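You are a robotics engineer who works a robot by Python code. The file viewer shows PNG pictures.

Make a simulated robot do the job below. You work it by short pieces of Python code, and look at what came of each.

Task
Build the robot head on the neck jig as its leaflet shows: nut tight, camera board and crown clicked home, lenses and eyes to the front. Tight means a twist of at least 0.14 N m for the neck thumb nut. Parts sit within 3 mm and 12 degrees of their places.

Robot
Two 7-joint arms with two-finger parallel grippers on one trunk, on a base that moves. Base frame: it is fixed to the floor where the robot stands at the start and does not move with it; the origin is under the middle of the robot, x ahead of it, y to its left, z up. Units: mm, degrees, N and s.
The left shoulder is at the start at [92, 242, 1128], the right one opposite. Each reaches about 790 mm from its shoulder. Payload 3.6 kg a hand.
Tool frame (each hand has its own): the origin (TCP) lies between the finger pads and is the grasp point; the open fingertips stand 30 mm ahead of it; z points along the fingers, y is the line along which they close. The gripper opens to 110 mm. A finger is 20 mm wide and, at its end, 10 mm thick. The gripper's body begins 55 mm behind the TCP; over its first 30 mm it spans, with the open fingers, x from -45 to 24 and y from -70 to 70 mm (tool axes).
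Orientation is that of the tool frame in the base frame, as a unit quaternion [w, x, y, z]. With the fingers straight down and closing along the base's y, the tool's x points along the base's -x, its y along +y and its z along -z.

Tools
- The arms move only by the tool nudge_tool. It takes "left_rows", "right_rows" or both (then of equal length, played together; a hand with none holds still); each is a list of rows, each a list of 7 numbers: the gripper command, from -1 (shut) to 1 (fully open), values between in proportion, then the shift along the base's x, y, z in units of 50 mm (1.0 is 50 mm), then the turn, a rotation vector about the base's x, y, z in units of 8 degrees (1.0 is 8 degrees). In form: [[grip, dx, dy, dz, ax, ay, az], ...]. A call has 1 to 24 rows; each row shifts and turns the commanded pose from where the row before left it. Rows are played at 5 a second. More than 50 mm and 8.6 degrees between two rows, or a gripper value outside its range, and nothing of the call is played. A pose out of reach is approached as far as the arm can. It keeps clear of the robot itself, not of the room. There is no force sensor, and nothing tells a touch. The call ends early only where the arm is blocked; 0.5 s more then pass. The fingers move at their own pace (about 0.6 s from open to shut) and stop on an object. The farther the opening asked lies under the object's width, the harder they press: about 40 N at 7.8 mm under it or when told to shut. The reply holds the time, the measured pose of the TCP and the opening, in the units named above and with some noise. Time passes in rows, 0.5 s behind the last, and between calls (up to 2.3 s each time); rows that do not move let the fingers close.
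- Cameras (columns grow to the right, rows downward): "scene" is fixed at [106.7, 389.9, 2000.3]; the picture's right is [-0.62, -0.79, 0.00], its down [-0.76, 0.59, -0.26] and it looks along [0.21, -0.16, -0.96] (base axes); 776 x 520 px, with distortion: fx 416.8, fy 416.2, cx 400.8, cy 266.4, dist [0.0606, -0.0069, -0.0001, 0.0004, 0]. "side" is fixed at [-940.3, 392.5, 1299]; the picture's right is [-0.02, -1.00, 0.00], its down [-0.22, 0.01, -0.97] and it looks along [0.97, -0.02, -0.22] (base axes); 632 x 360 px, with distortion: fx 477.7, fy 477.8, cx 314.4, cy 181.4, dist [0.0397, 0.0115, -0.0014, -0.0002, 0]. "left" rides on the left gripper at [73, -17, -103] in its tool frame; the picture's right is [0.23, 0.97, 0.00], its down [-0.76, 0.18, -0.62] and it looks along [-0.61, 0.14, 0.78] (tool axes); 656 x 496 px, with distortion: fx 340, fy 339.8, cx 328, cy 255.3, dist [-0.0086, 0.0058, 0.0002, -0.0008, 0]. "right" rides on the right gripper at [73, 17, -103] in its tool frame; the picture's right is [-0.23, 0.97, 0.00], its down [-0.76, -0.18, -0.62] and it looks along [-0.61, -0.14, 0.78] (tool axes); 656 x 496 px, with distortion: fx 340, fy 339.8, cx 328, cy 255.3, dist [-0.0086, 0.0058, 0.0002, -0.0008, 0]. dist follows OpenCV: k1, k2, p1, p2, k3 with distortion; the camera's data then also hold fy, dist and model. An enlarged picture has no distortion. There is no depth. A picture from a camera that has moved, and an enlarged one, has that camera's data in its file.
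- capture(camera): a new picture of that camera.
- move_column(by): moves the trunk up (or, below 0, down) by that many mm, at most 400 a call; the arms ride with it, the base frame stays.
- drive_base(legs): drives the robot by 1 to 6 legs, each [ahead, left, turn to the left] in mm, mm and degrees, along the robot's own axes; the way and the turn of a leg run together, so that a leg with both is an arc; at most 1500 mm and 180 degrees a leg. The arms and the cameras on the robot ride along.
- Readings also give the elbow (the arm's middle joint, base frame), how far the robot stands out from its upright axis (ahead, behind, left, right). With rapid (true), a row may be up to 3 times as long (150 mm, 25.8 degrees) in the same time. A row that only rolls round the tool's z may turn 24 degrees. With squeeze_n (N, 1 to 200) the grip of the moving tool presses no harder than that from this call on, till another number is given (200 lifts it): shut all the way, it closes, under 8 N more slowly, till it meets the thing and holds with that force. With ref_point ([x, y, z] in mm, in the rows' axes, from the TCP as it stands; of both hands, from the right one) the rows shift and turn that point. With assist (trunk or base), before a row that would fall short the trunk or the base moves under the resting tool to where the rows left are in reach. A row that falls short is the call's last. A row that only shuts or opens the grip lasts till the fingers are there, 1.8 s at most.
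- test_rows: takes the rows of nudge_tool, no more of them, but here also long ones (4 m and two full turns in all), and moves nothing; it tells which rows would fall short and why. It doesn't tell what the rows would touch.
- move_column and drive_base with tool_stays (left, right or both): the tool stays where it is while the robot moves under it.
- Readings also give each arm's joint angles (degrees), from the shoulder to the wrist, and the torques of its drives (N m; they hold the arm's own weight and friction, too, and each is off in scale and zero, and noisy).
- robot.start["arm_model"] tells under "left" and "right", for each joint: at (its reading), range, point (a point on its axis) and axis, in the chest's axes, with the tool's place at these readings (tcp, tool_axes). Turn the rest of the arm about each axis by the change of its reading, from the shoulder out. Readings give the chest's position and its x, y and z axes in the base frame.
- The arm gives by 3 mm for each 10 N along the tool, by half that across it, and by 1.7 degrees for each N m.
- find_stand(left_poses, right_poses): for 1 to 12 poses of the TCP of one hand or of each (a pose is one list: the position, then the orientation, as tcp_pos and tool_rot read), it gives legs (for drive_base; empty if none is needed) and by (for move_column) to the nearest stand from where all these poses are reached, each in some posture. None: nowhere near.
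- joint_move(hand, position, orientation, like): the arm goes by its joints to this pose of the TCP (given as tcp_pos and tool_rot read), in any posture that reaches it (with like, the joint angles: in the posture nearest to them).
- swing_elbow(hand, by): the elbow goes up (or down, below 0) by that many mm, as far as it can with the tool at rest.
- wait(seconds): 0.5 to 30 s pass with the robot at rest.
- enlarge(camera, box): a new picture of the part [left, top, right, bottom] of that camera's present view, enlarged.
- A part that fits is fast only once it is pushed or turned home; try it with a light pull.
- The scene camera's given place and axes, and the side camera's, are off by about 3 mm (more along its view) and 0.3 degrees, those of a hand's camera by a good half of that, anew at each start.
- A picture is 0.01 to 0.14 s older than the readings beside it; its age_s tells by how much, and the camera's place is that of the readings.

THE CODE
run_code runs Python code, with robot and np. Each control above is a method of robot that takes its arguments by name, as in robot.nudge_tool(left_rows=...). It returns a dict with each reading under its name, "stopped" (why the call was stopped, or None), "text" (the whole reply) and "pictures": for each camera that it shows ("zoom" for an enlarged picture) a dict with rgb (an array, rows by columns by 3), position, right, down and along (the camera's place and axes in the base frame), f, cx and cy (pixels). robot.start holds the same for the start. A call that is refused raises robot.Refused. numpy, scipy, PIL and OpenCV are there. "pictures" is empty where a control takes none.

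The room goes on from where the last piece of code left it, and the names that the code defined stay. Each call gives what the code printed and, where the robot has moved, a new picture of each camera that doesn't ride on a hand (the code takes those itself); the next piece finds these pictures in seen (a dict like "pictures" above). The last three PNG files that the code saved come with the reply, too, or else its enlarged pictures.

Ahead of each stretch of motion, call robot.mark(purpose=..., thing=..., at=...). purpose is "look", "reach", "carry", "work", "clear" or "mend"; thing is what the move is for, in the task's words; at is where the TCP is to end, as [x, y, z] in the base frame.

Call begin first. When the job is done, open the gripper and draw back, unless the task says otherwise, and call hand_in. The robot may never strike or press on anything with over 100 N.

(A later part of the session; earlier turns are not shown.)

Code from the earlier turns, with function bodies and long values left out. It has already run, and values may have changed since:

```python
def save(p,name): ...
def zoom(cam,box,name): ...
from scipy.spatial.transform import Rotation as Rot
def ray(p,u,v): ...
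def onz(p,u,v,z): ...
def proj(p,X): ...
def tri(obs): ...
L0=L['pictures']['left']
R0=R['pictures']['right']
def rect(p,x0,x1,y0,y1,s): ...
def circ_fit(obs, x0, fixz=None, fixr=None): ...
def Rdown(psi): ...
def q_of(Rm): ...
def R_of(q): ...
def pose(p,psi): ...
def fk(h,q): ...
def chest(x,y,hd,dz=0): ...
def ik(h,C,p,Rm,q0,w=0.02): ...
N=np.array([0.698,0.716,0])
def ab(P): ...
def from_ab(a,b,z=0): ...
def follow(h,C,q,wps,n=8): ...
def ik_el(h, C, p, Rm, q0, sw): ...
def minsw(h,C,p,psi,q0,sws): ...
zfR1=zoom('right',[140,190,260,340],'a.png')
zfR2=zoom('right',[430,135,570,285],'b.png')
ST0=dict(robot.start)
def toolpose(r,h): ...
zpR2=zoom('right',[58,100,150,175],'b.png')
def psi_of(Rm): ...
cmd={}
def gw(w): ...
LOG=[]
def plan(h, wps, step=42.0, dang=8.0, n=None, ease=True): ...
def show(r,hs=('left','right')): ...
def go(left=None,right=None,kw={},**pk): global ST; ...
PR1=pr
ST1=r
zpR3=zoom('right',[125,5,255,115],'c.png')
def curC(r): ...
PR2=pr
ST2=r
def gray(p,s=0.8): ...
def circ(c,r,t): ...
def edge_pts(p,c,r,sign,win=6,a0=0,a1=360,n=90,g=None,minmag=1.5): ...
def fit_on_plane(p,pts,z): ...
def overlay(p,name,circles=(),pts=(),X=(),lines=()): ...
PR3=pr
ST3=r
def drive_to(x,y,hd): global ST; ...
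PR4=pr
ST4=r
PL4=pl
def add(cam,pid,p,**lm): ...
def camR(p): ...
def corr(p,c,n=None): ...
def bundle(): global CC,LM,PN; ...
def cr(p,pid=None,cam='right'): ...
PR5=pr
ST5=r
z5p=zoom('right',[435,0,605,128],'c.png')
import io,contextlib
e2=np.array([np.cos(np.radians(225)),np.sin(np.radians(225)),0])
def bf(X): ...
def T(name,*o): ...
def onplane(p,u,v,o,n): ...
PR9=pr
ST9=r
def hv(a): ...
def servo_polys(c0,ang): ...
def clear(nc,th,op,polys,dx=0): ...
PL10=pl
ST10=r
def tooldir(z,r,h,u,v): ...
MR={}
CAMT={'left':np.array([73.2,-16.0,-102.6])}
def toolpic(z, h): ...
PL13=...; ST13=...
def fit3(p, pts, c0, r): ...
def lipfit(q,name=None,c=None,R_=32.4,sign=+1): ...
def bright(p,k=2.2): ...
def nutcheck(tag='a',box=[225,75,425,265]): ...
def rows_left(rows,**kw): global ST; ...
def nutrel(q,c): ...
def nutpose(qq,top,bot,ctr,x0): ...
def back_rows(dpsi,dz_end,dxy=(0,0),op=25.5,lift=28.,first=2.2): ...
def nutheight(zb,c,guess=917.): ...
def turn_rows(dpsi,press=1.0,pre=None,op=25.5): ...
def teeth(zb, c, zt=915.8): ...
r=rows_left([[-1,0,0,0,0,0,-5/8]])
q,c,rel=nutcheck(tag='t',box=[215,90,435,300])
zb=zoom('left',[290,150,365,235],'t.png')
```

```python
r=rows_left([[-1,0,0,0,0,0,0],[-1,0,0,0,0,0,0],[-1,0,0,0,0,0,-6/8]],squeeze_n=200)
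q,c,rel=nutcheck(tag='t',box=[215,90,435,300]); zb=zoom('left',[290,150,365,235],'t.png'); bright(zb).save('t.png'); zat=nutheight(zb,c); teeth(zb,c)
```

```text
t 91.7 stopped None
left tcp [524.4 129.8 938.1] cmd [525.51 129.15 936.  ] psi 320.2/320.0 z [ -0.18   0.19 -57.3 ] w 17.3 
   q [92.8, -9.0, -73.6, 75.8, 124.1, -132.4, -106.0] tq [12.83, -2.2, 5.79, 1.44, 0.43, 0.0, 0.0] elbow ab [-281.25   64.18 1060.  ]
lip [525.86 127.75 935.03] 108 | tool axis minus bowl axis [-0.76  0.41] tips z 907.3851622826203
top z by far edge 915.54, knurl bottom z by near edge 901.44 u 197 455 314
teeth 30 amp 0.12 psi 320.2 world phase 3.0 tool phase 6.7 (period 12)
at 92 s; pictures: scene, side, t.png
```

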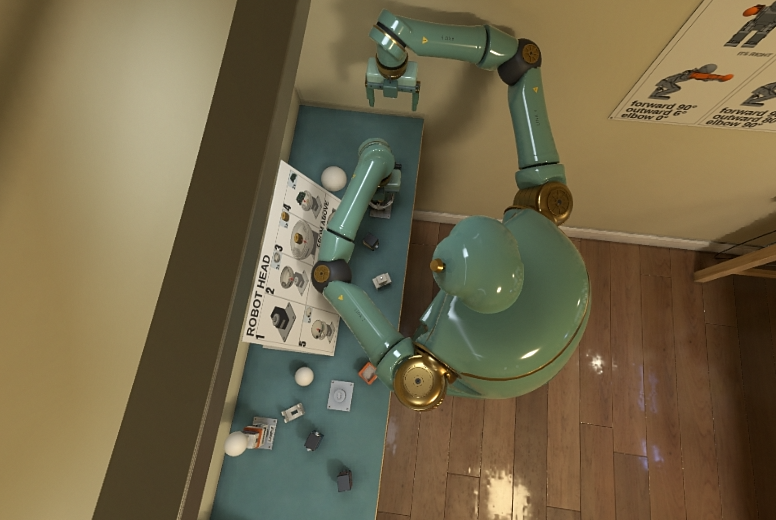

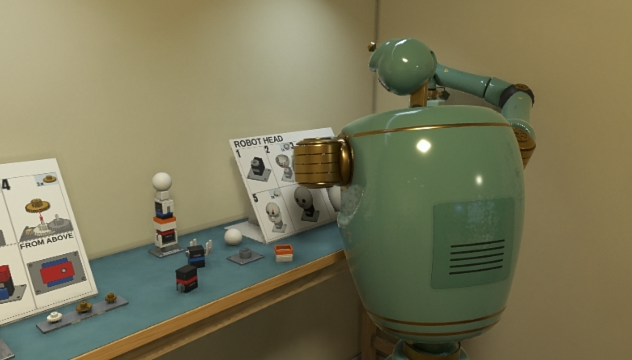

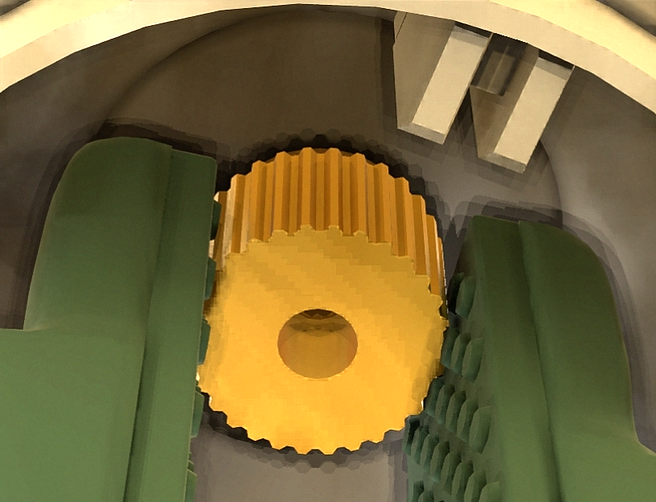

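```python
r=rows_left([[-1,0,0,0,0,0,-5/8],[-1,0,0,0,0,0,-5/8]])
q,c,rel=nutcheck(tag='t',box=[215,90,435,300]); zb=zoom('left',[290,150,365,235],'t.png'); bright(zb).save('t.png'); zat=nutheight(zb,c); teeth(zb,c)
```

```text
t 92.8 stopped None
left tcp [524.2 130.2 938. ] cmd [525.51 129.15 936.  ] psi 310.2/310.0 z [  0.   -0.  -57.3] w 17.1 
   q [91.5, -9.3, -72.0, 75.9, 123.7, -134.7, -114.7] tq [13.65, -3.71, 5.61, 1.23, 0.2, 0.11, -0.2] elbow ab [-279.99   63.46 1057.3 ]
lip [523.5  128.71 934.24] 109 | tool axis minus bowl axis [-0.9   0.89] tips z 907.3119323043001
top z by far edge 915.30, knurl bottom z by near edge 900.69 u 200 457 317
teeth 30 amp 0.11 psi 310.3 world phase 11.8 tool phase 1.4 (period 12)
at 93 s; pictures: scene, side, t.png
```

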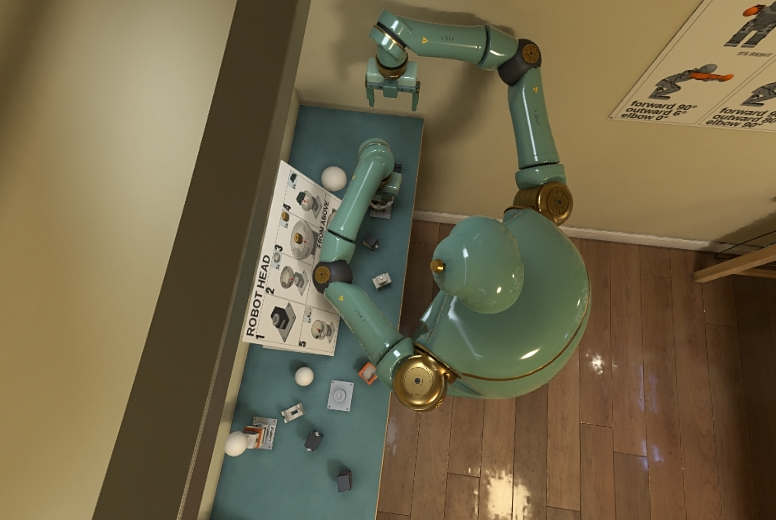

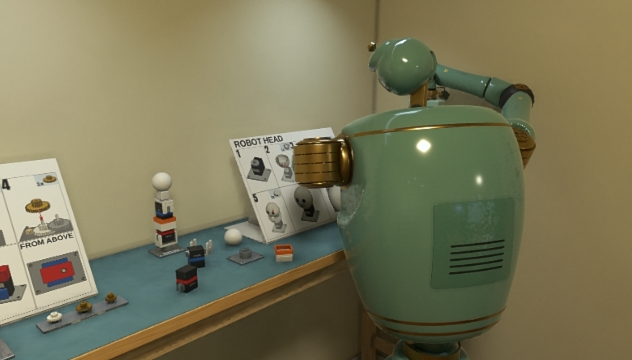

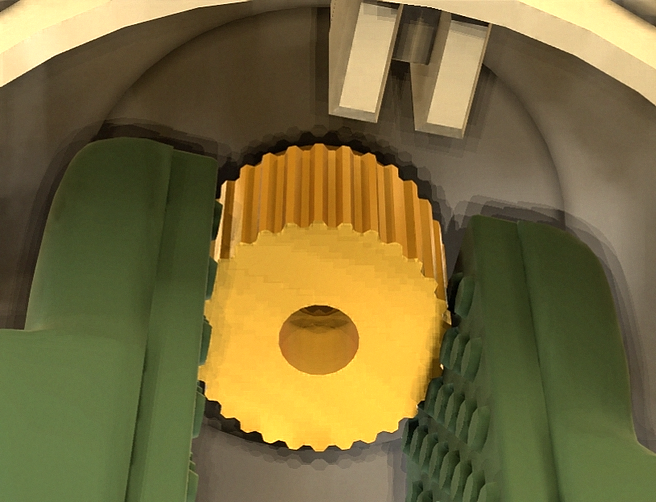

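```python
r=rows_left([[-1,0,0,0,0,0,-7/8]])
q,c,rel=nutcheck(tag='t',box=[215,90,435,300]); zb=zoom('left',[290,150,365,235],'t.png'); bright(zb).save('t.png'); zat=nutheight(zb,c); teeth(zb,c)
```

```text
t 93.3 stopped None
left tcp [524.3 130.1 938. ] cmd [525.51 129.15 936.  ] psi 303.7/303.0 z [  0.01   0.26 -57.3 ] w 17.1 
   q [90.8, -9.6, -71.1, 75.8, 123.8, -136.3, -120.5] tq [13.04, -4.29, 5.87, 1.45, 0.2, 0.09, -0.25] elbow ab [-277.29   64.13 1052.5 ]
lip [524.7  129.25 934.75] 107 | tool axis minus bowl axis [-0.72  0.93] tips z 907.3390653947785
top z by far edge 915.53, knurl bottom z by near edge 899.44 u 200 457 317
teeth 30 amp 0.12 psi 303.6 world phase 5.1 tool phase 1.5 (period 12)
at 93 s; pictures: scene, side, t.png
```

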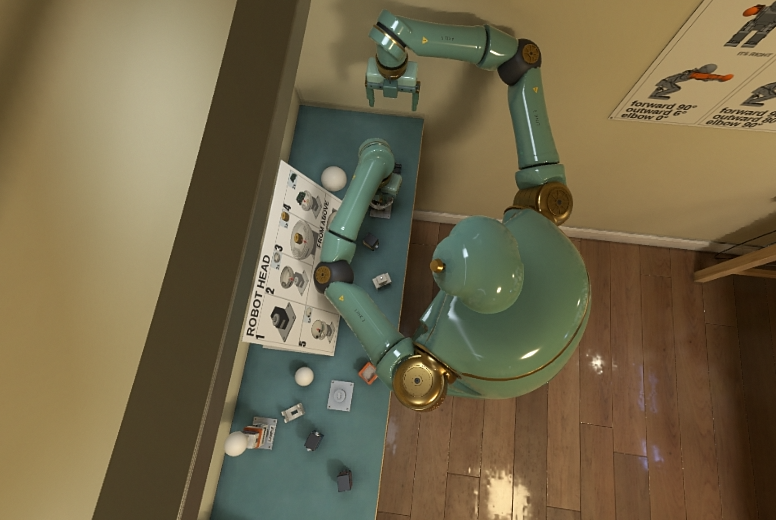

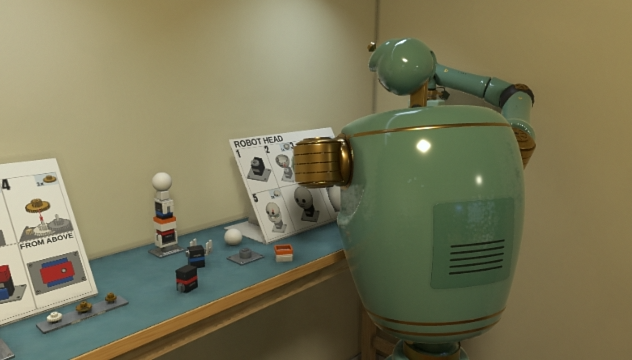

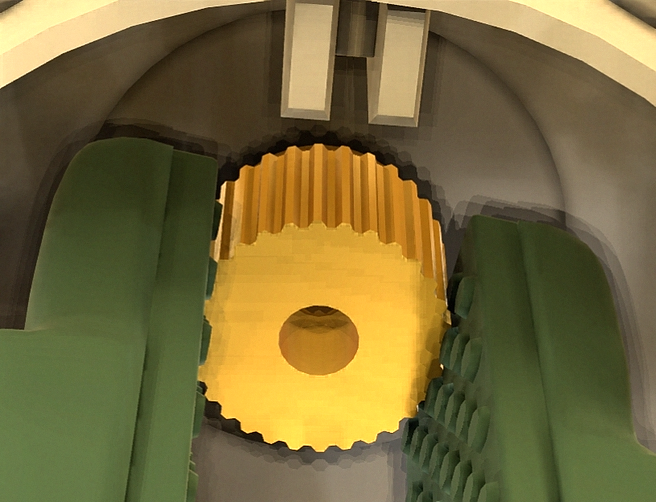

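```python
for i in range(2):
    r=robot.wait(seconds=0.5); print(r['t'],r['left_joint torques'][6],psi_of(toolpose(r,'left')[1])%360)
ST=r
zsl=zoom('left',[290,120,365,185],'t.png'); bright(zsl).save('t.png'); CSL=c.copy()
```

```text
93.8 -0.16 303.4372300644722
94.3 -0.1 303.2823425625051
at 94 s; pictures: scene, side, t.png
```

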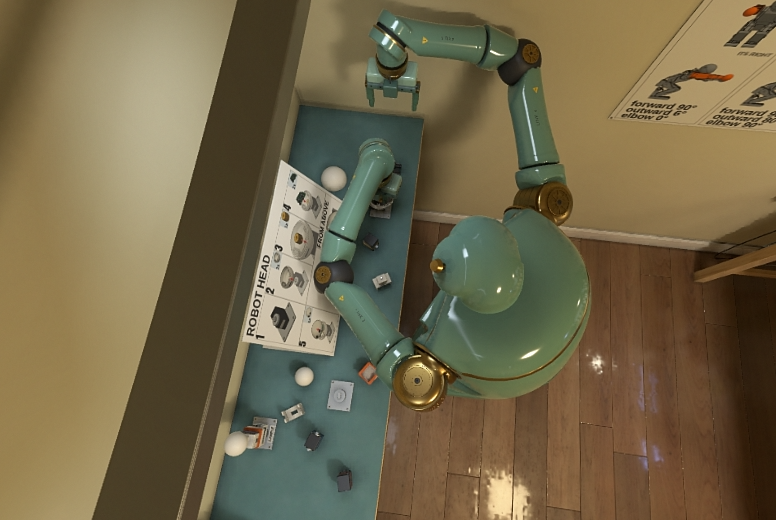

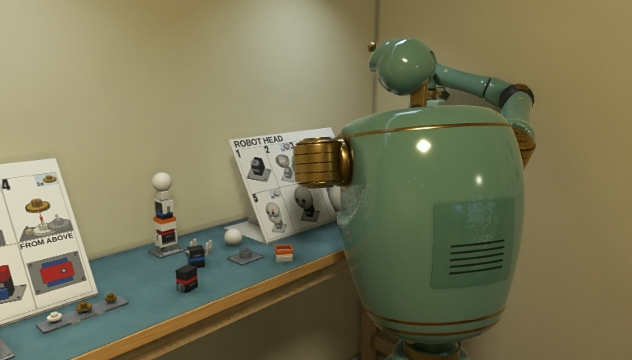

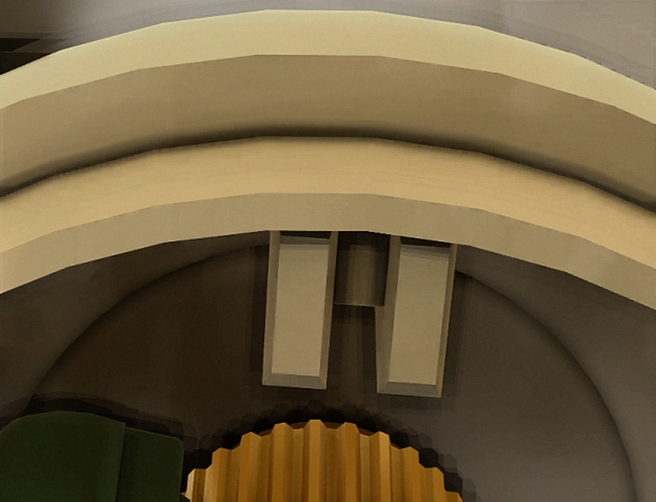

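```python
q,c,rel=nutcheck(tag='t',box=[215,90,435,300]); zb=zoom('left',[290,150,365,235],'t.png'); teeth(zb,c)
def rows_from(ps,Rs,gs):
    return [[float(gs[i+1]),*(float(x) for x in (ps[i+1]-ps[i])/50),*(float(x) for x in np.degrees(Rot.from_matrix(Rs[i+1]@Rs[i].T).as_rotvec())/8)] for i in range(len(ps)-1)]
p0=cmd['left']['p'].copy(); ps0=cmd['left']['psi']; print(ps0)
PLK=from_ab(-250,20,1072)
fr=np.array([0,0,0,.03,.1,.2,.33,.47,.61,.75,.87,.96,1]); zf=np.array([0,.1,.27,.42,.55,.66,.75,.83,.89,.94,.97,.99,1]); af=np.array([0,0,.04,.14,.255,.37,.485,.6,.715,.82,.91,.975,1])
ps=[np.r_[p0[:2]+(PLK[:2]-p0[:2])*f,p0[2]+(PLK[2]-p0[2])*z] for f,z in zip(fr,zf)]
Rs=[Rot.from_rotvec(-N*np.radians(15*f)).as_matrix()@Rdown(ps0+(135-ps0)*a) for f,a in zip(fr,af)]
gs=[gw(25)]*3+[gw(25+65*f) for f in fr[3:]]
rows=[[gw(25),0,0,0,0,0,0]]+rows_from(ps,Rs,gs)
print(np.abs(np.array(rows)[:,4:]).max()*8, robot.test_rows(left_rows=rows)['text'])
```

```text
lip [524.98 129.1  935.73] 108 | tool axis minus bowl axis [-0.74  0.9 ] tips z 907.3293925577079
teeth 30 amp 0.12 psi 303.2 world phase 4.7 tool phase 1.5 (period 12)
-57.000000000000085
22.077109409298544 every row is in reach
at 94 s; pictures: scene, side, t.png
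```

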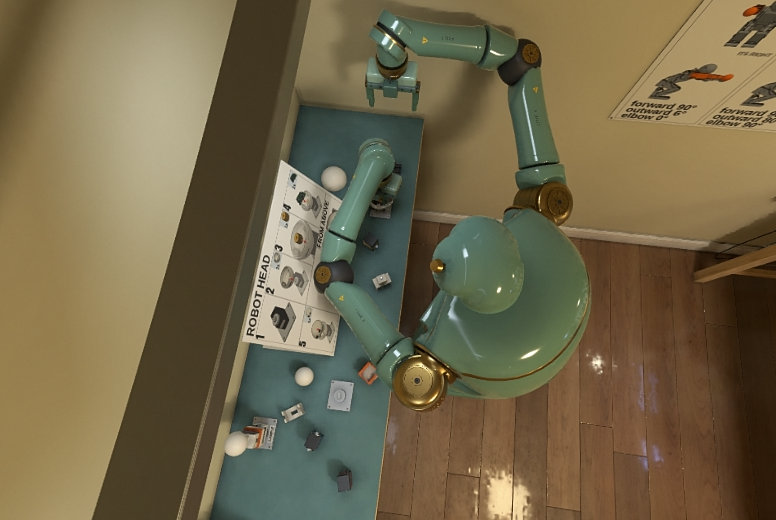

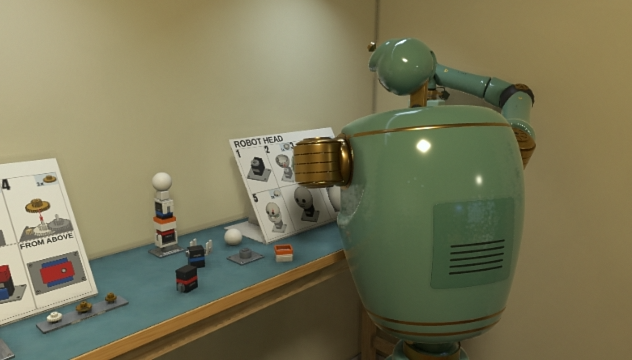

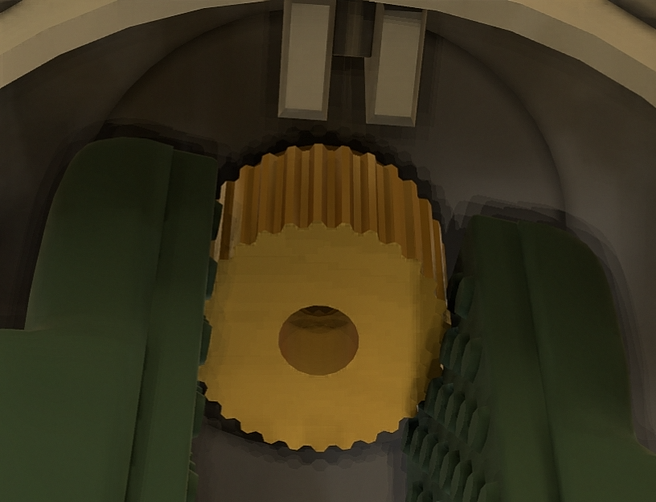

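```python
robot.mark(purpose='clear',thing='neck thumb nut',at=[float(x) for x in PLK])
ps[0]=ps[0]+[0,0,1.3]
rows=[[-1,0,0,1.3/50,0,0,0],[gw(24.5),0,0,0,0,0,0]]+rows_from(ps,Rs,gs)
r=robot.nudge_tool(left_rows=rows,rapid=True); ST=r
cmd['left'].update(p=PLK.copy(),psi=135,g=gs[-1]); show(r); print(r['chest position'])
pl=robot.capture(camera='left')['pictures']['left'];save(pl,'a.png')
zt=zoom('right',[305,200,400,310],'b.png')
zs=zoom('scene',[356,180,402,226],'c.png')
```

```text
t 98.0 stopped None
left tcp [ 367.9  316.3 1071.8] cmd [ 369.96  316.82 1072.  ] psi 135.3/135.0 z [ 10.71 -10.67 -55.27] w 89.8 
   q [143.2, 45.1, -100.6, 131.3, 142.4, -85.5, 47.4] tq [8.82, -2.16, 5.14, -3.84, -0.09, -0.03, -0.02] elbow ab [-578.39  102.26 1259.2 ]
right tcp [ 639.1  -10.2 1106. ] cmd [ 640.7    -9.96 1105.  ] psi 315.2/315.0 z [  0.11  -0.04 -57.3 ] w 96.0 
   q [129.3, 44.2, -95.3, 85.0, -120.6, 132.2, 54.9] tq [15.05, -3.05, 5.73, -1.91, -0.26, 0.19, -0.01] elbow ab [ 205.62 -300.6  1212.5 ]
[120.5, 123.1, 1111.4]
at 98 s; pictures: scene, side, a.png, b.png, c.png
```

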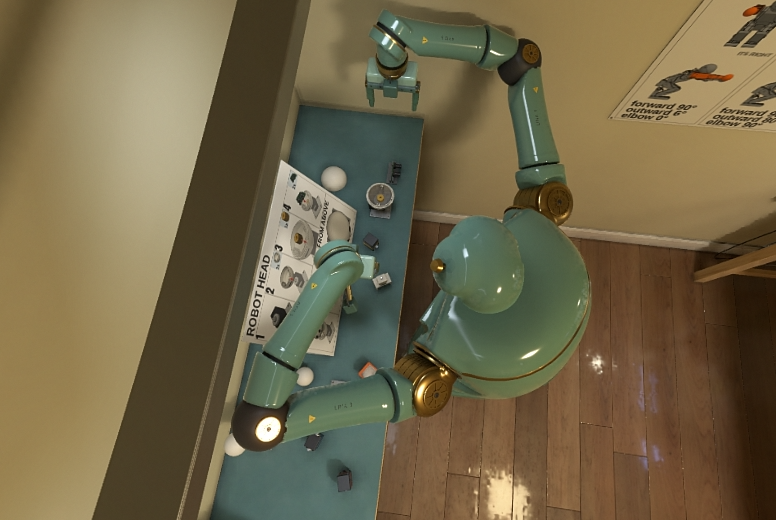

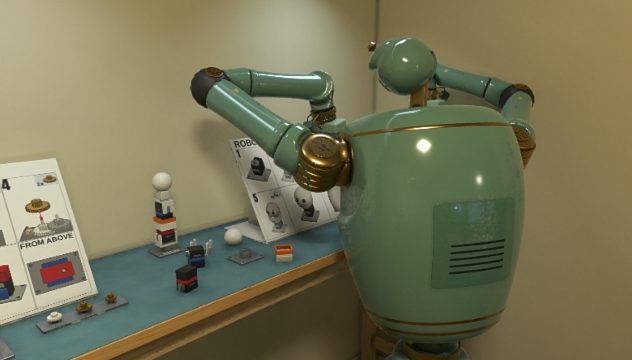

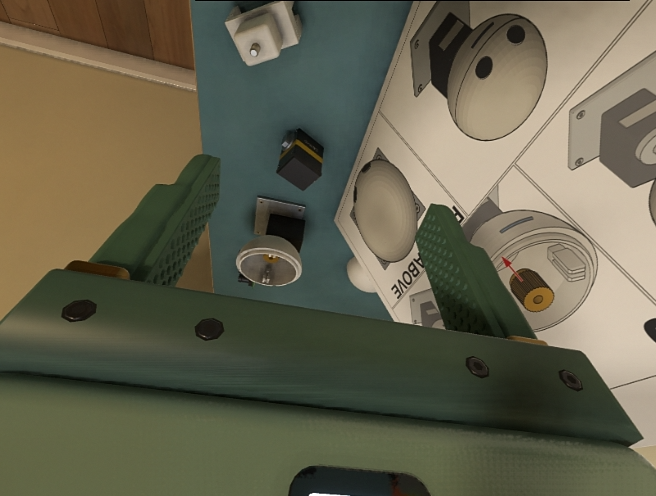

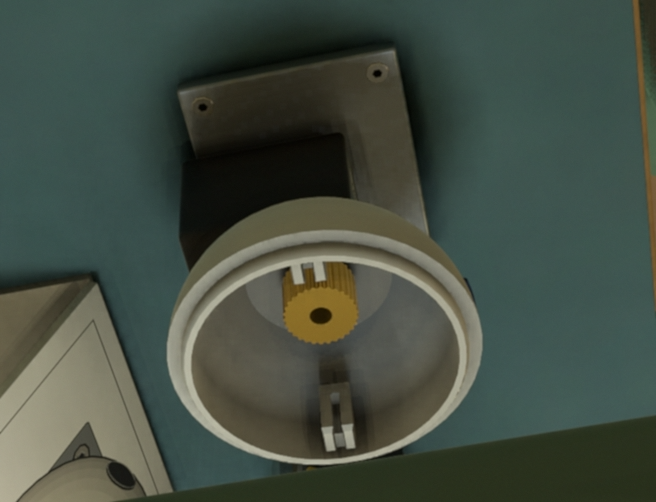

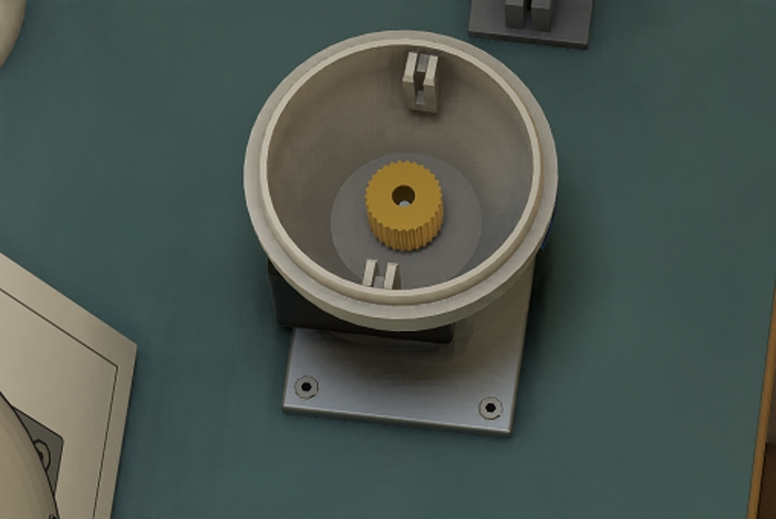

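```python
zsl2=zoom('right',[322,245,382,305],'a.png')
zsl3=zoom('left',[235,235,305,290],'b.png')
for H_ in [132,133,134]:
    print(H_,[ (lambda d:(d*H_/d[2])[:2])(tooldir(z,None,'right',u,v)) for z,u,v in [(zfR1,345,60),(zfR2,186,63),(zfR1,405,171),(zfR2,187,207)]])
qq=cr(zsl,None,'left'); off=CSL-np.array([0,0,934.1])
def sf(X,ang=132.3): d=np.array(X)-off; return np.array([d[:2]@hv(ang),d[:2]@hv(ang+90),d[2]])
for nm,uv,z in [('postL top in',(322,377),931.9),('postL top out',(272,374),931.9),('postR top in',(389,380),931.9),('postR top out',(436,383),931.9),('postL low in',(327,389),931.2),('postR low in',(377,393),931.2),('stop L',(334,303),931.2),('stop R',(384,306),931.2)]:
    print(nm,sf(onz(qq,*uv,z+off[2])))
```

```text
132 [array([-63.69, -71.87]), array([-63.44,  38.19]), array([-82.65, -71.69]), array([-83.49,  38.4 ])]
133 [array([-64.17, -72.41]), array([-63.92,  38.48]), array([-83.28, -72.23]), array([-84.13,  38.69])]
134 [array([-64.65, -72.96]), array([-64.4 ,  38.76]), array([-83.91, -72.78]), array([-84.76,  38.98])]
postL top in [-24.73  -1.24 931.9 ]
postL top out [-24.72  -3.46 931.9 ]
postR top in [-24.8    1.73 931.9 ]
postR top out [-24.81   3.82 931.9 ]
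postL low in [-23.86  -0.97 931.2 ]
postR low in [-23.83   1.28 931.2 ]
stop L [-27.89  -0.93 931.2 ]
stop R [-27.91   1.26 931.2 ]
at 98 s; pictures: a.png, b.png
```

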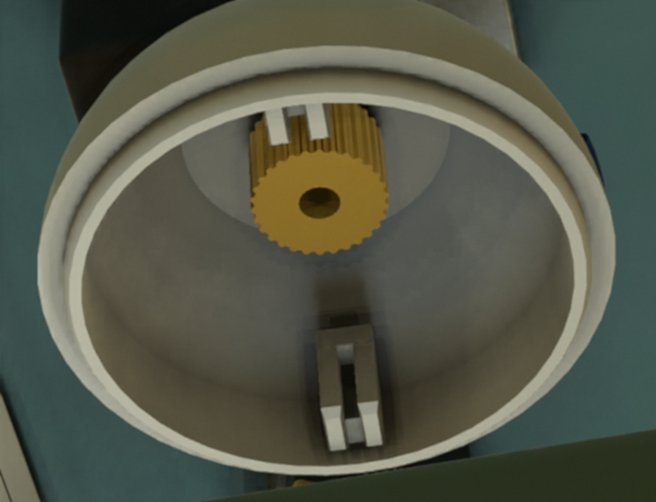

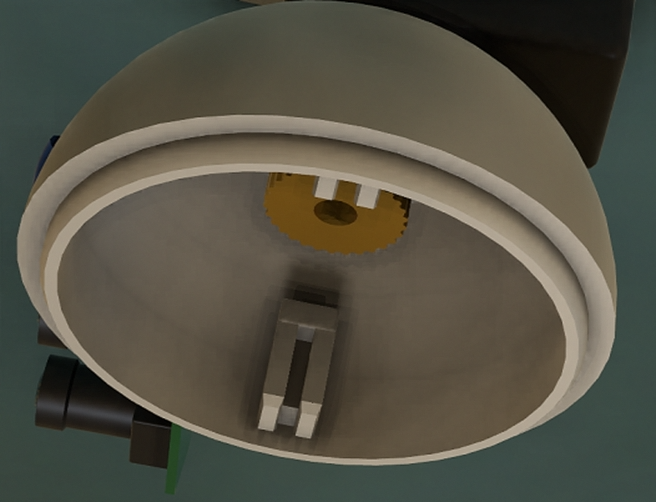

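```python
CAMT['right']=np.array([74.5,17.1,-104.8])
qq=cr(zsl2); c_,e_,n_=lipfit(qq,None,fit3(qq,[(82,285),(573,265),(320,104),(320,464),(150,165),(490,155)],[524,129,934],32.4)[0]); print(c_,n_)
o_=c_-np.array([0,0,934.1]); ax=np.r_[hv(132.6),0]
for nm,uv in [('slot floor edge',(345,344)),('post top edge',(332,405)),('post bottom',(345,327))]:
    X=onplane(qq,*uv,o_+23.9*ax,ax)-o_; print(nm,X[:2]@hv(222.6),X[2])
a=onz(qq,297,143,931.9+o_[2]);b=onz(qq,352,412,931.9+o_[2]);print(np.degrees(np.arctan2(*(b-a)[[1,0]])))
robot.mark(purpose='reach',thing='camera board',at=[587,37,913])
r=go(right=[((592,32,985),-45,gw(24)),((587.5,37.3,935),-45,gw(14))],kw=dict(squeeze_n=200))
pr=robot.capture(camera='right')['pictures']['right'];save(pr,'a.png')
zp20=zoom('right',[240,70,420,270],'b.png'); ST20=r
```

```text
[524.72 129.11 935.9 ] 150
slot floor edge -0.11219489612239118 919.0316214247131
post top edge -2.5671080838474136 930.697657954545
post bottom 0.07817036529336567 915.5870031242433
132.82395028055066
t 99.8 stopped None
right tcp [587.9  37.7 935.8] cmd [587.5  37.3 935. ] psi 315.0/315.0 z [ -0.06   0.15 -57.3 ] w 13.6 
   q [102.7, 46.0, -89.0, 105.4, -125.4, 111.0, 84.6] tq [15.05, -0.1, 6.61, 0.07, -0.17, 0.15, -0.05] elbow ab [ 218.4  -290.93 1119.4 ]
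at 100 s; pictures: scene, side, a.png, b.png
```

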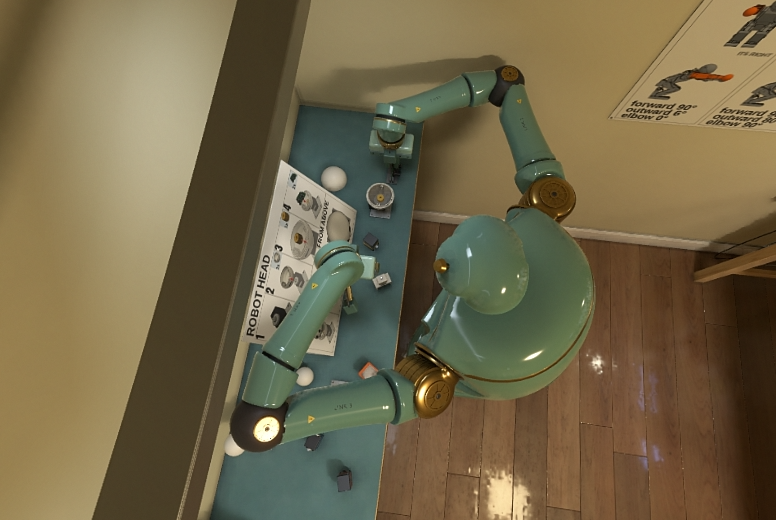

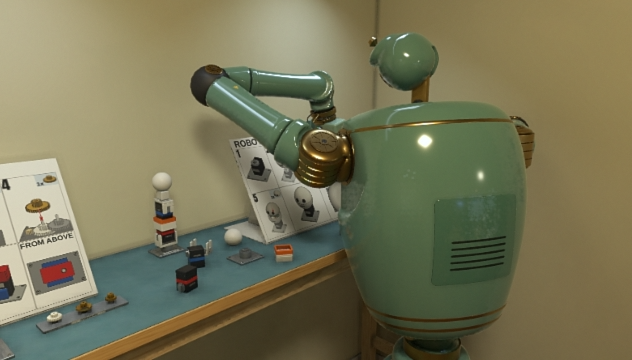

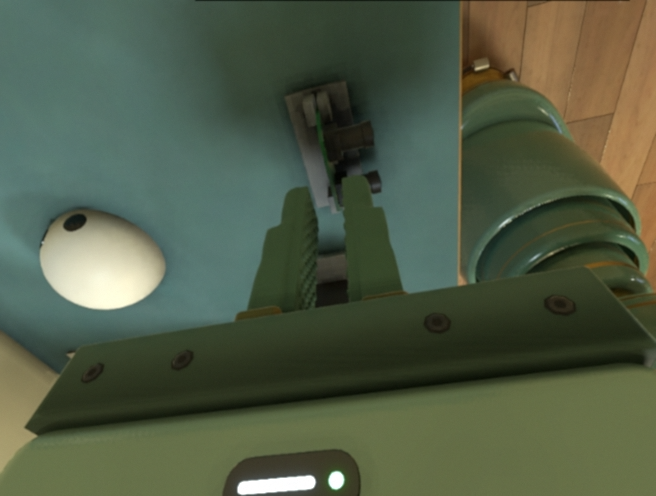

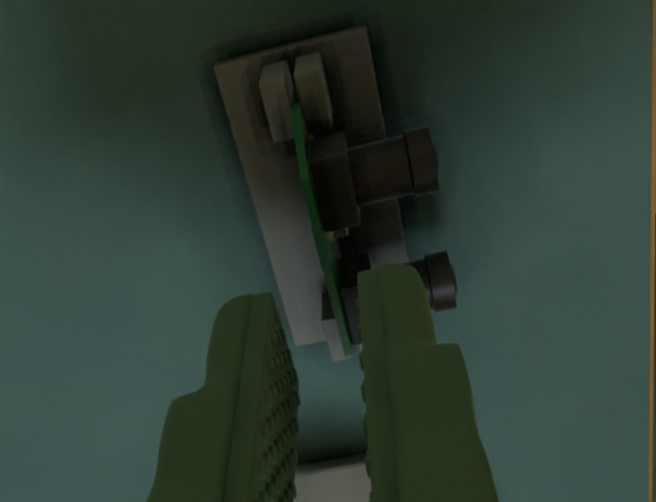

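```python
zp21=zoom('right',[275,75,390,225],'t.png'); bright(zp21,2.6).save('a.png')
zc21=zoom('right',[25,195,180,320],'b.png')
zp22=zoom('right',[300,100,380,175],'t.png'); bright(zp22,3).save('c.png')
```

```text
at 100 s; pictures: b.png, t.png, c.png
```

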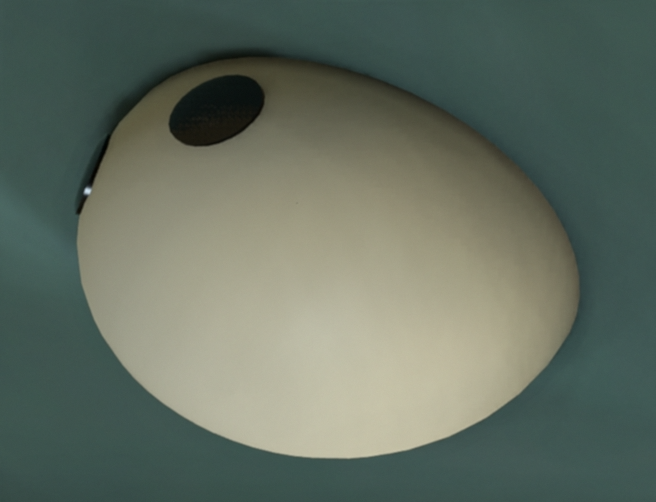

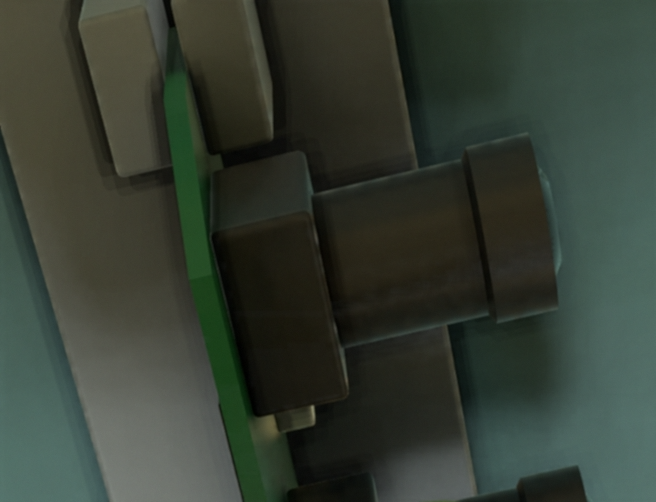

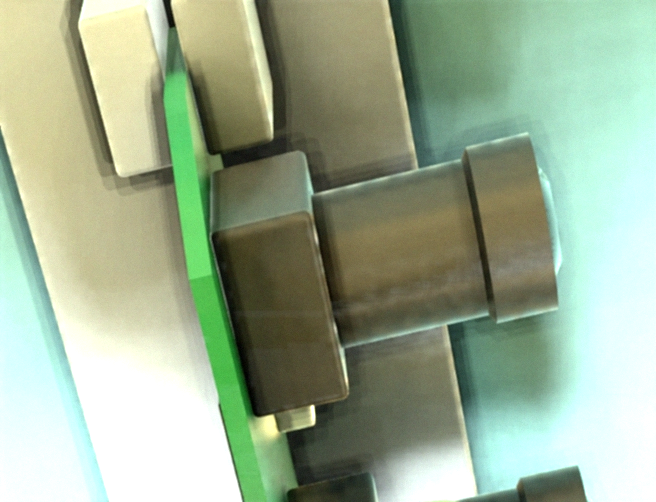

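```python
add('right','R2',zpR3,kRo=(241,401,2),kRi=(250,319,2)); add('right','R5',z5p,kRo=(583,195,2),kRi=(470,264,2)); add('right','R1',zpR2,kRo=(141,350,2),kRi=(200,311,2))
add('right','R20',zp22,kRo=(312,212,3),kRi=(348,399,3),t1=(201,277,4)); add('right','R20',zp20,b3=(214,65,2),b1=(297,345,2),t2=(350,352,2))
with contextlib.redirect_stdout(io.StringIO()): bundle()
print(CC['right'],PN['R20'],[(k,LM[k]) for k in ['t1','t2','kRo','kRi','b1','b3','stud']])
def remount():
    for h,lst in [('right',[(R0,ST0),(PR1,ST1),(PR2,ST2),(PR3,ST3),(PR4,ST4),(PR5,ST5),(PR9,ST9),(zp20,ST20)]),('left',[(L0,ST0),(PL4,ST4),(PL10,ST10),(PL13,ST13)])]:
        MR[h]=Rot.from_matrix([toolpose(rr,h)[1].T@camR(corr(pp,CC[h])) for pp,rr in lst]).mean().as_matrix()
remount()
for H_ in [133,134,135]:
    print(H_,[ (lambda d:(d*H_/d[2])[:2])(tooldir(z,None,'right',u,v)) for z,u,v in [(zfR1,345,60),(zfR2,186,63),(zp20,271,293),(zp20,358,272),(zfR1,405,171),(zfR2,187,207),(zp20,297,375)]])
qq=cr(zp22,'R20'); Rt=camR(qq)@MR['right'].T; tcp=qq['position']-Rt@CAMT['right']; print('tcp',tcp,psi_of(Rt))
for k in ['t1','t2','kRo','kRi']: print(k,Rt.T@(LM[k]-tcp))
BO=(LM['t1']+LM['t2'])/2
for nm,uv in [('t1 back',(190,278)),('t1 front',(212,275))]: print(nm,Rt.T@(onz(qq,*uv,LM['t1'][2])-tcp))
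print('t2',Rt.T@(onz(cr(zp20,'R20'),350,352,LM['t1'][2])-tcp))
print('chamfer low',Rt.T@(onplane(qq,175,73,BO,e2)-tcp))
```

```text
[-0.36 -0.35 -2.62 -0.04 -0.16 -0.06] [-0.48  0.28  0.13  0.01  0.01 -0.  ] [('t1', array([600.7 ,  23.3 , 888.94])), ('t2', array([573.98,  49.88, 888.72])), ('kRo', array([596.12,  17.19, 883.52])), ('kRi', array([586.45,  26.95, 883.89])), ('b1', array([574.98,  72.14, 853.2 ])), ('b3', array([623.  ,  24.11, 854.32])), ('stud', array([524.19, 128.84, 909.76]))]
133 [array([-64.1, -72.3]), array([-63.87,  38.55]), array([-64.35, -24.57]), array([-63.91,  -9.17]), array([-83.2 , -72.12]), array([-84.07,  38.76]), array([-81.54, -24.32])]
134 [array([-64.58, -72.84]), array([-64.35,  38.84]), array([-64.83, -24.76]), array([-64.39,  -9.24]), array([-83.82, -72.66]), array([-84.71,  39.05]), array([-82.15, -24.5 ])]
135 [array([-65.06, -73.39]), array([-64.83,  39.13]), array([-65.32, -24.94]), array([-64.87,  -9.31]), array([-84.45, -73.2 ]), array([-85.34,  39.35]), array([-82.76, -24.68])]
tcp [586.79  38.81 936.81] -44.877873541371024
t1 [20.89  1.2  47.83]
t2 [-16.79   1.22  48.12]
kRo [21.96  8.76 53.25]
kRi [ 8.22  8.67 52.91]
t1 back [21.21  0.18 47.83]
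t1 front [21.07  1.69 47.83]
t2 [-16.14   1.3   47.9 ]
chamfer low [31.02  1.27 60.45]
at 100 s; pictures: none, as the robot has not moved
```

```python
p=cmd['right']['p']
r=go(right=[(p+[.85,-2.4,-10],-45,gw(10)),(p+[.85,-2.4,-22.3],-45,gw(10))],n=3,ease=False)
zp23=zoom('right',[285,95,390,235],'t.png'); bright(zp23,2.6).save('a.png')
zp24=zoom('right',[300,125,380,200],'t.png'); bright(zp24,2.6).save('b.png')
```

```text
t 100.6 stopped None
right tcp [587.3  35.8 912.2] cmd [588.35  34.9  912.7 ] psi 315.0/315.0 z [ -0.11   0.04 -57.3 ] w 9.4 
   q [98.4, 46.0, -89.9, 104.3, -126.8, 107.1, 85.4] tq [15.24, -0.54, 6.51, 0.49, -0.32, 0.12, 0.04] elbow ab [ 216.   -296.63 1111.9 ]
at 101 s; pictures: scene, side, a.png, t.png, b.png
```

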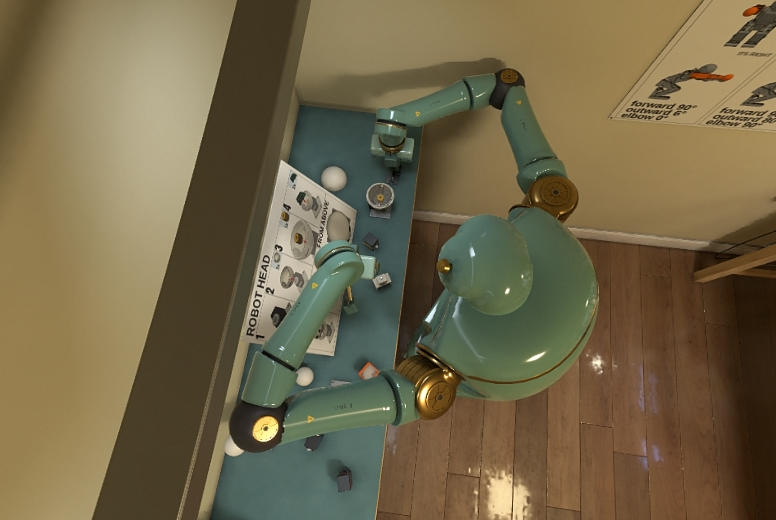

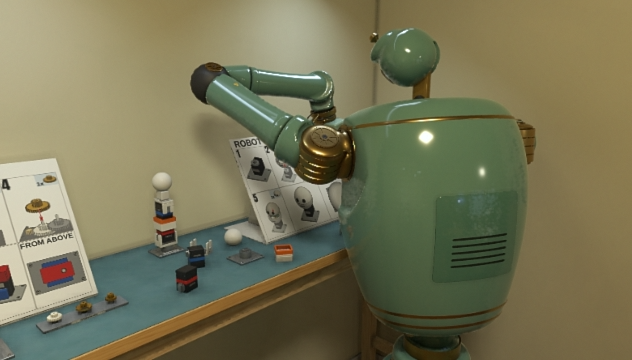

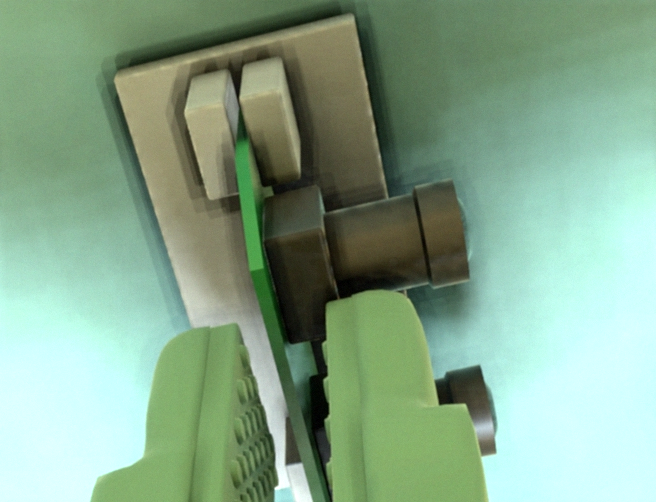

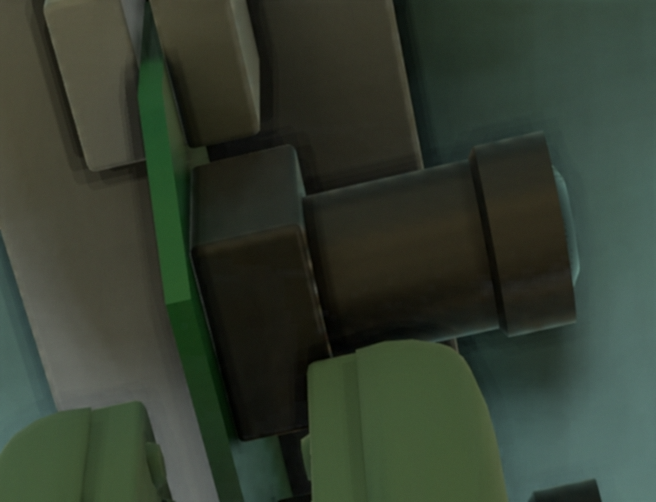

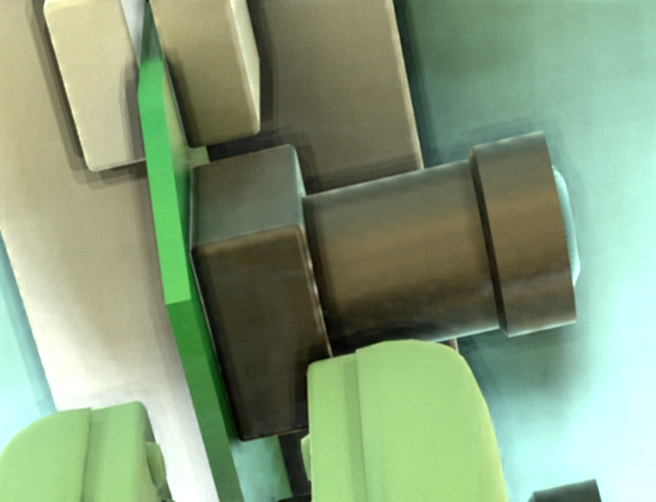

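```python
add('right','R23',zp24,kRo=(303,226,3),t1=(177,302,3)); add('right','R23',zp23,b3=(114,74,2),b4=(352,14,2)); add('right','R20',zp20,b4=(366,27,2)); add('right','R2',zpR3,b4=(243,413,3))
with contextlib.redirect_stdout(io.StringIO()): bundle()
print(PN['R23'])
qq=cr(zp24,'R23'); Rt=camR(qq)@MR['right'].T; tcp=qq['position']-Rt@CAMT['right']; print('tcp',tcp,psi_of(Rt))
for k in ['t1','t2','kRo','kRi']: print(k,Rt.T@(LM[k]-tcp))
for nm,uv in [('t1 back',(165,304)),('t1 front',(190,300)),('edge back',(219,500)),('edge front',(243,500))]: print(nm,Rt.T@(onz(qq,*uv,LM['t1'][2])-tcp))
```

```text
[ 0.23  0.9  -0.09  0.03  0.   -0.01]
tcp [587.54  35.18 913.73] -44.83102595582725
t1 [17.89 -0.81 24.97]
t2 [-19.88  -0.74  25.22]
kRo [18.85  6.96 30.31]
kRi [ 5.16  6.76 30.04]
t1 back [17.97 -1.66 24.96]
t1 front [17.88 -0.11 24.97]
edge back [ 4.04 -1.65 25.01]
edge front [ 3.69 -0.13 25.01]
at 101 s; pictures: none, as the robot has not moved
```

```python
def rows_right(rows,**kw):
    global ST
    r=robot.nudge_tool(right_rows=rows,**kw); a=np.array(rows)
    cmd['right']['p']=cmd['right']['p']+a[:,1:4].sum(0)*50; cmd['right']['psi']+=a[:,6].sum()*8; cmd['right']['g']=a[-1,0]
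    ST=r; LOG.append({k:v for k,v in r.items() if k!='pictures'}); show(r,['right'])
    if r['stopped']: print(r['text'])
    return r
r=rows_right([[gw(10),.3/50,.8/50,0.1/50,0,0,0],[-1,0,0,0,0,0,0]])
zp25=zoom('right',[285,95,390,235],'t.png'); bright(zp25,2.6).save('a.png')
```

```text
t 101.3 stopped None
right tcp [587.8  36.1 913.2] cmd [588.65  35.7  912.8 ] psi 315.0/315.0 z [ -0.11   0.04 -57.3 ] w 0.2 
   q [98.4, 45.8, -89.9, 104.3, -126.8, 107.2, 85.5] tq [14.33, -0.44, 6.26, 0.75, -0.16, 0.22, 0.02] elbow ab [ 217.92 -295.17 1110.7 ]
at 101 s; pictures: scene, side, t.png, a.png
```

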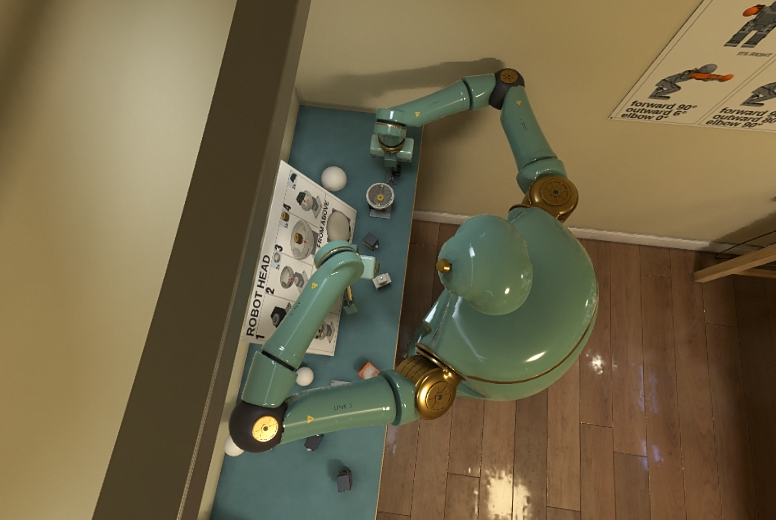

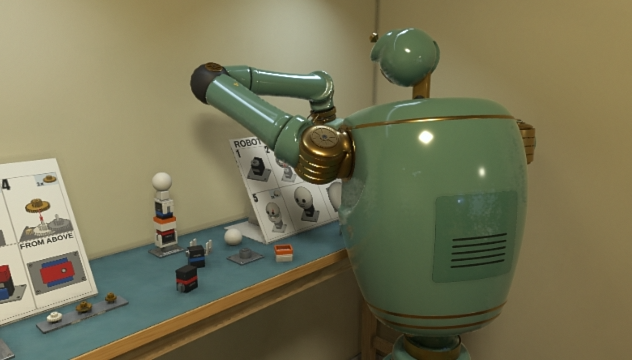

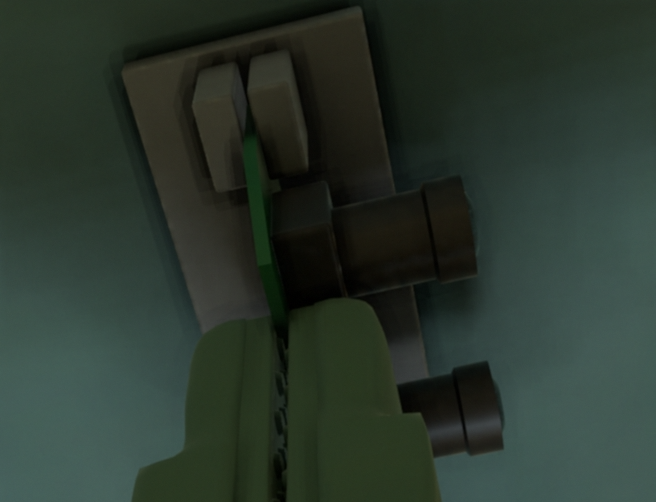

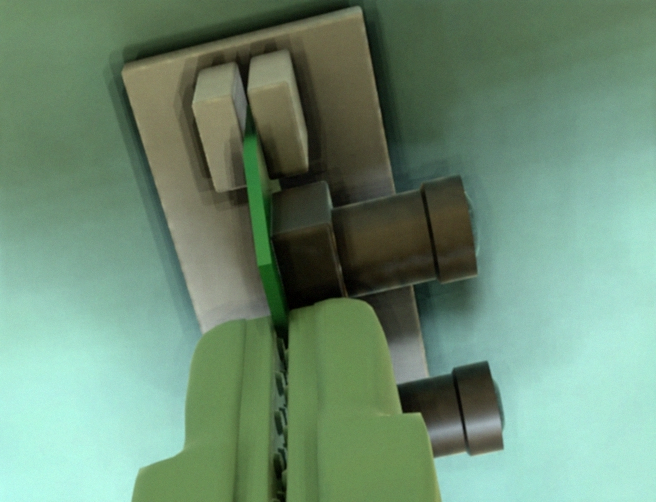

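```python
robot.mark(purpose='carry',thing='camera board into the slots of the jaw bowl',at=[525,128,976])
p=cmd['right']['p']
r=go(right=[(p+[0,0,12],-45,-1),(p+[0,0,60],-45,-1),(p+[-12,17,92],-45.5,-1),((532,118,1010),-47,-1),((525.6,127.6,1000),-47.3,-1)],step=26)
pr=robot.capture(camera='right')['pictures']['right'];save(pr,'a.png'); ST26=r
zp26=zoom('right',[235,60,425,250],'t.png'); bright(zp26,1.6).save('b.png')
zl26=zoom('left',[215,225,325,310],'c.png')
```

```text
t 104.2 stopped None
right tcp [524.1 127.4 998.3] cmd [ 525.6  127.6 1000. ] psi 313.0/312.7 z [  0.07  -0.41 -57.3 ] w 0.2 
   q [106.9, 31.3, -84.8, 106.5, -123.8, 119.2, 98.9] tq [14.84, -0.03, 6.27, -0.34, -0.24, 0.13, 0.0] elbow ab [ 182.32 -225.56 1155.  ]
at 104 s; pictures: scene, side, t.png, b.png, c.png
```

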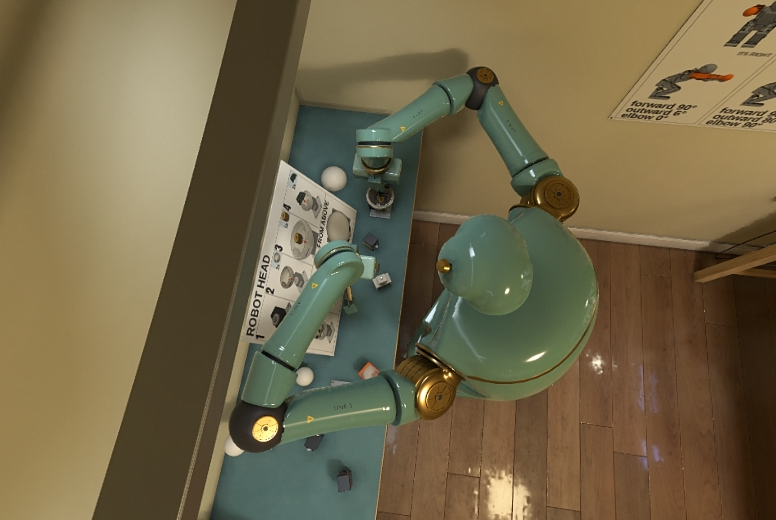

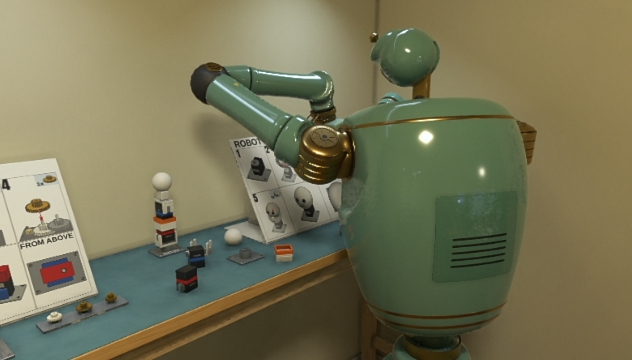

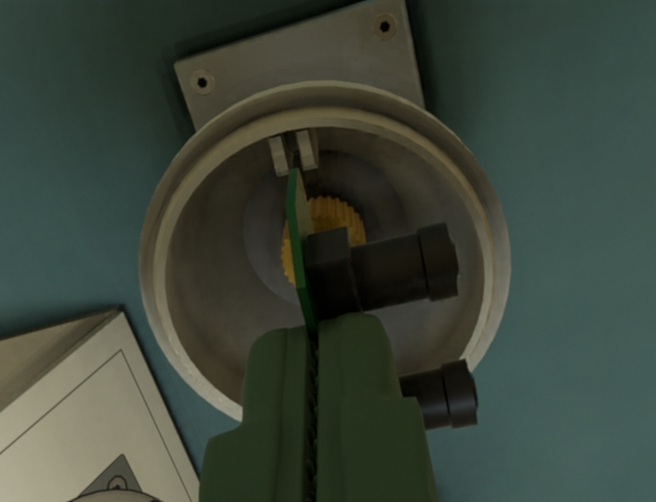

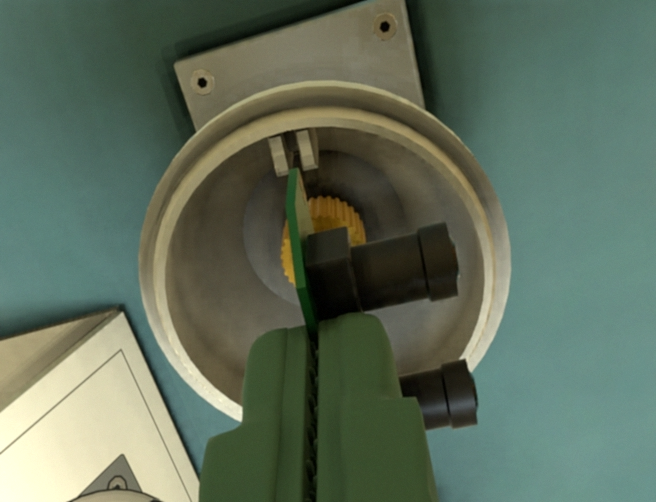

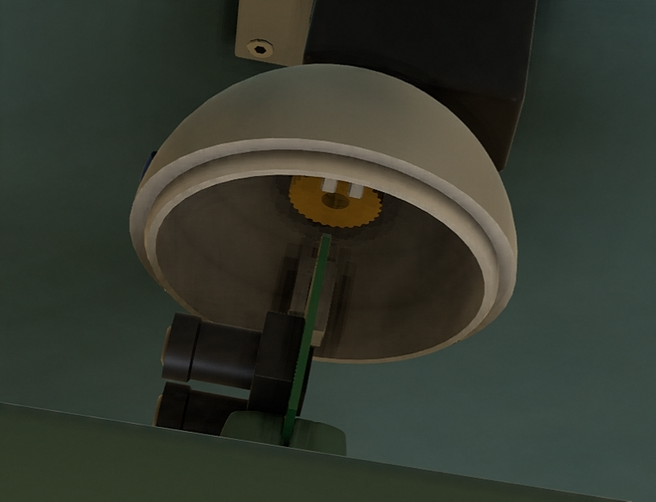

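```python
zp27=zoom('right',[285,98,345,185],'t.png'); bright(zp27,2.4).save('a.png')
zl27=zoom('left',[240,245,300,305],'t.png'); bright(zl27,2.4).save('b.png')
zs27=zoom('scene',[362,178,398,214],'c.png')
```

```text
at 104 s; pictures: t.png, b.png, c.png
```

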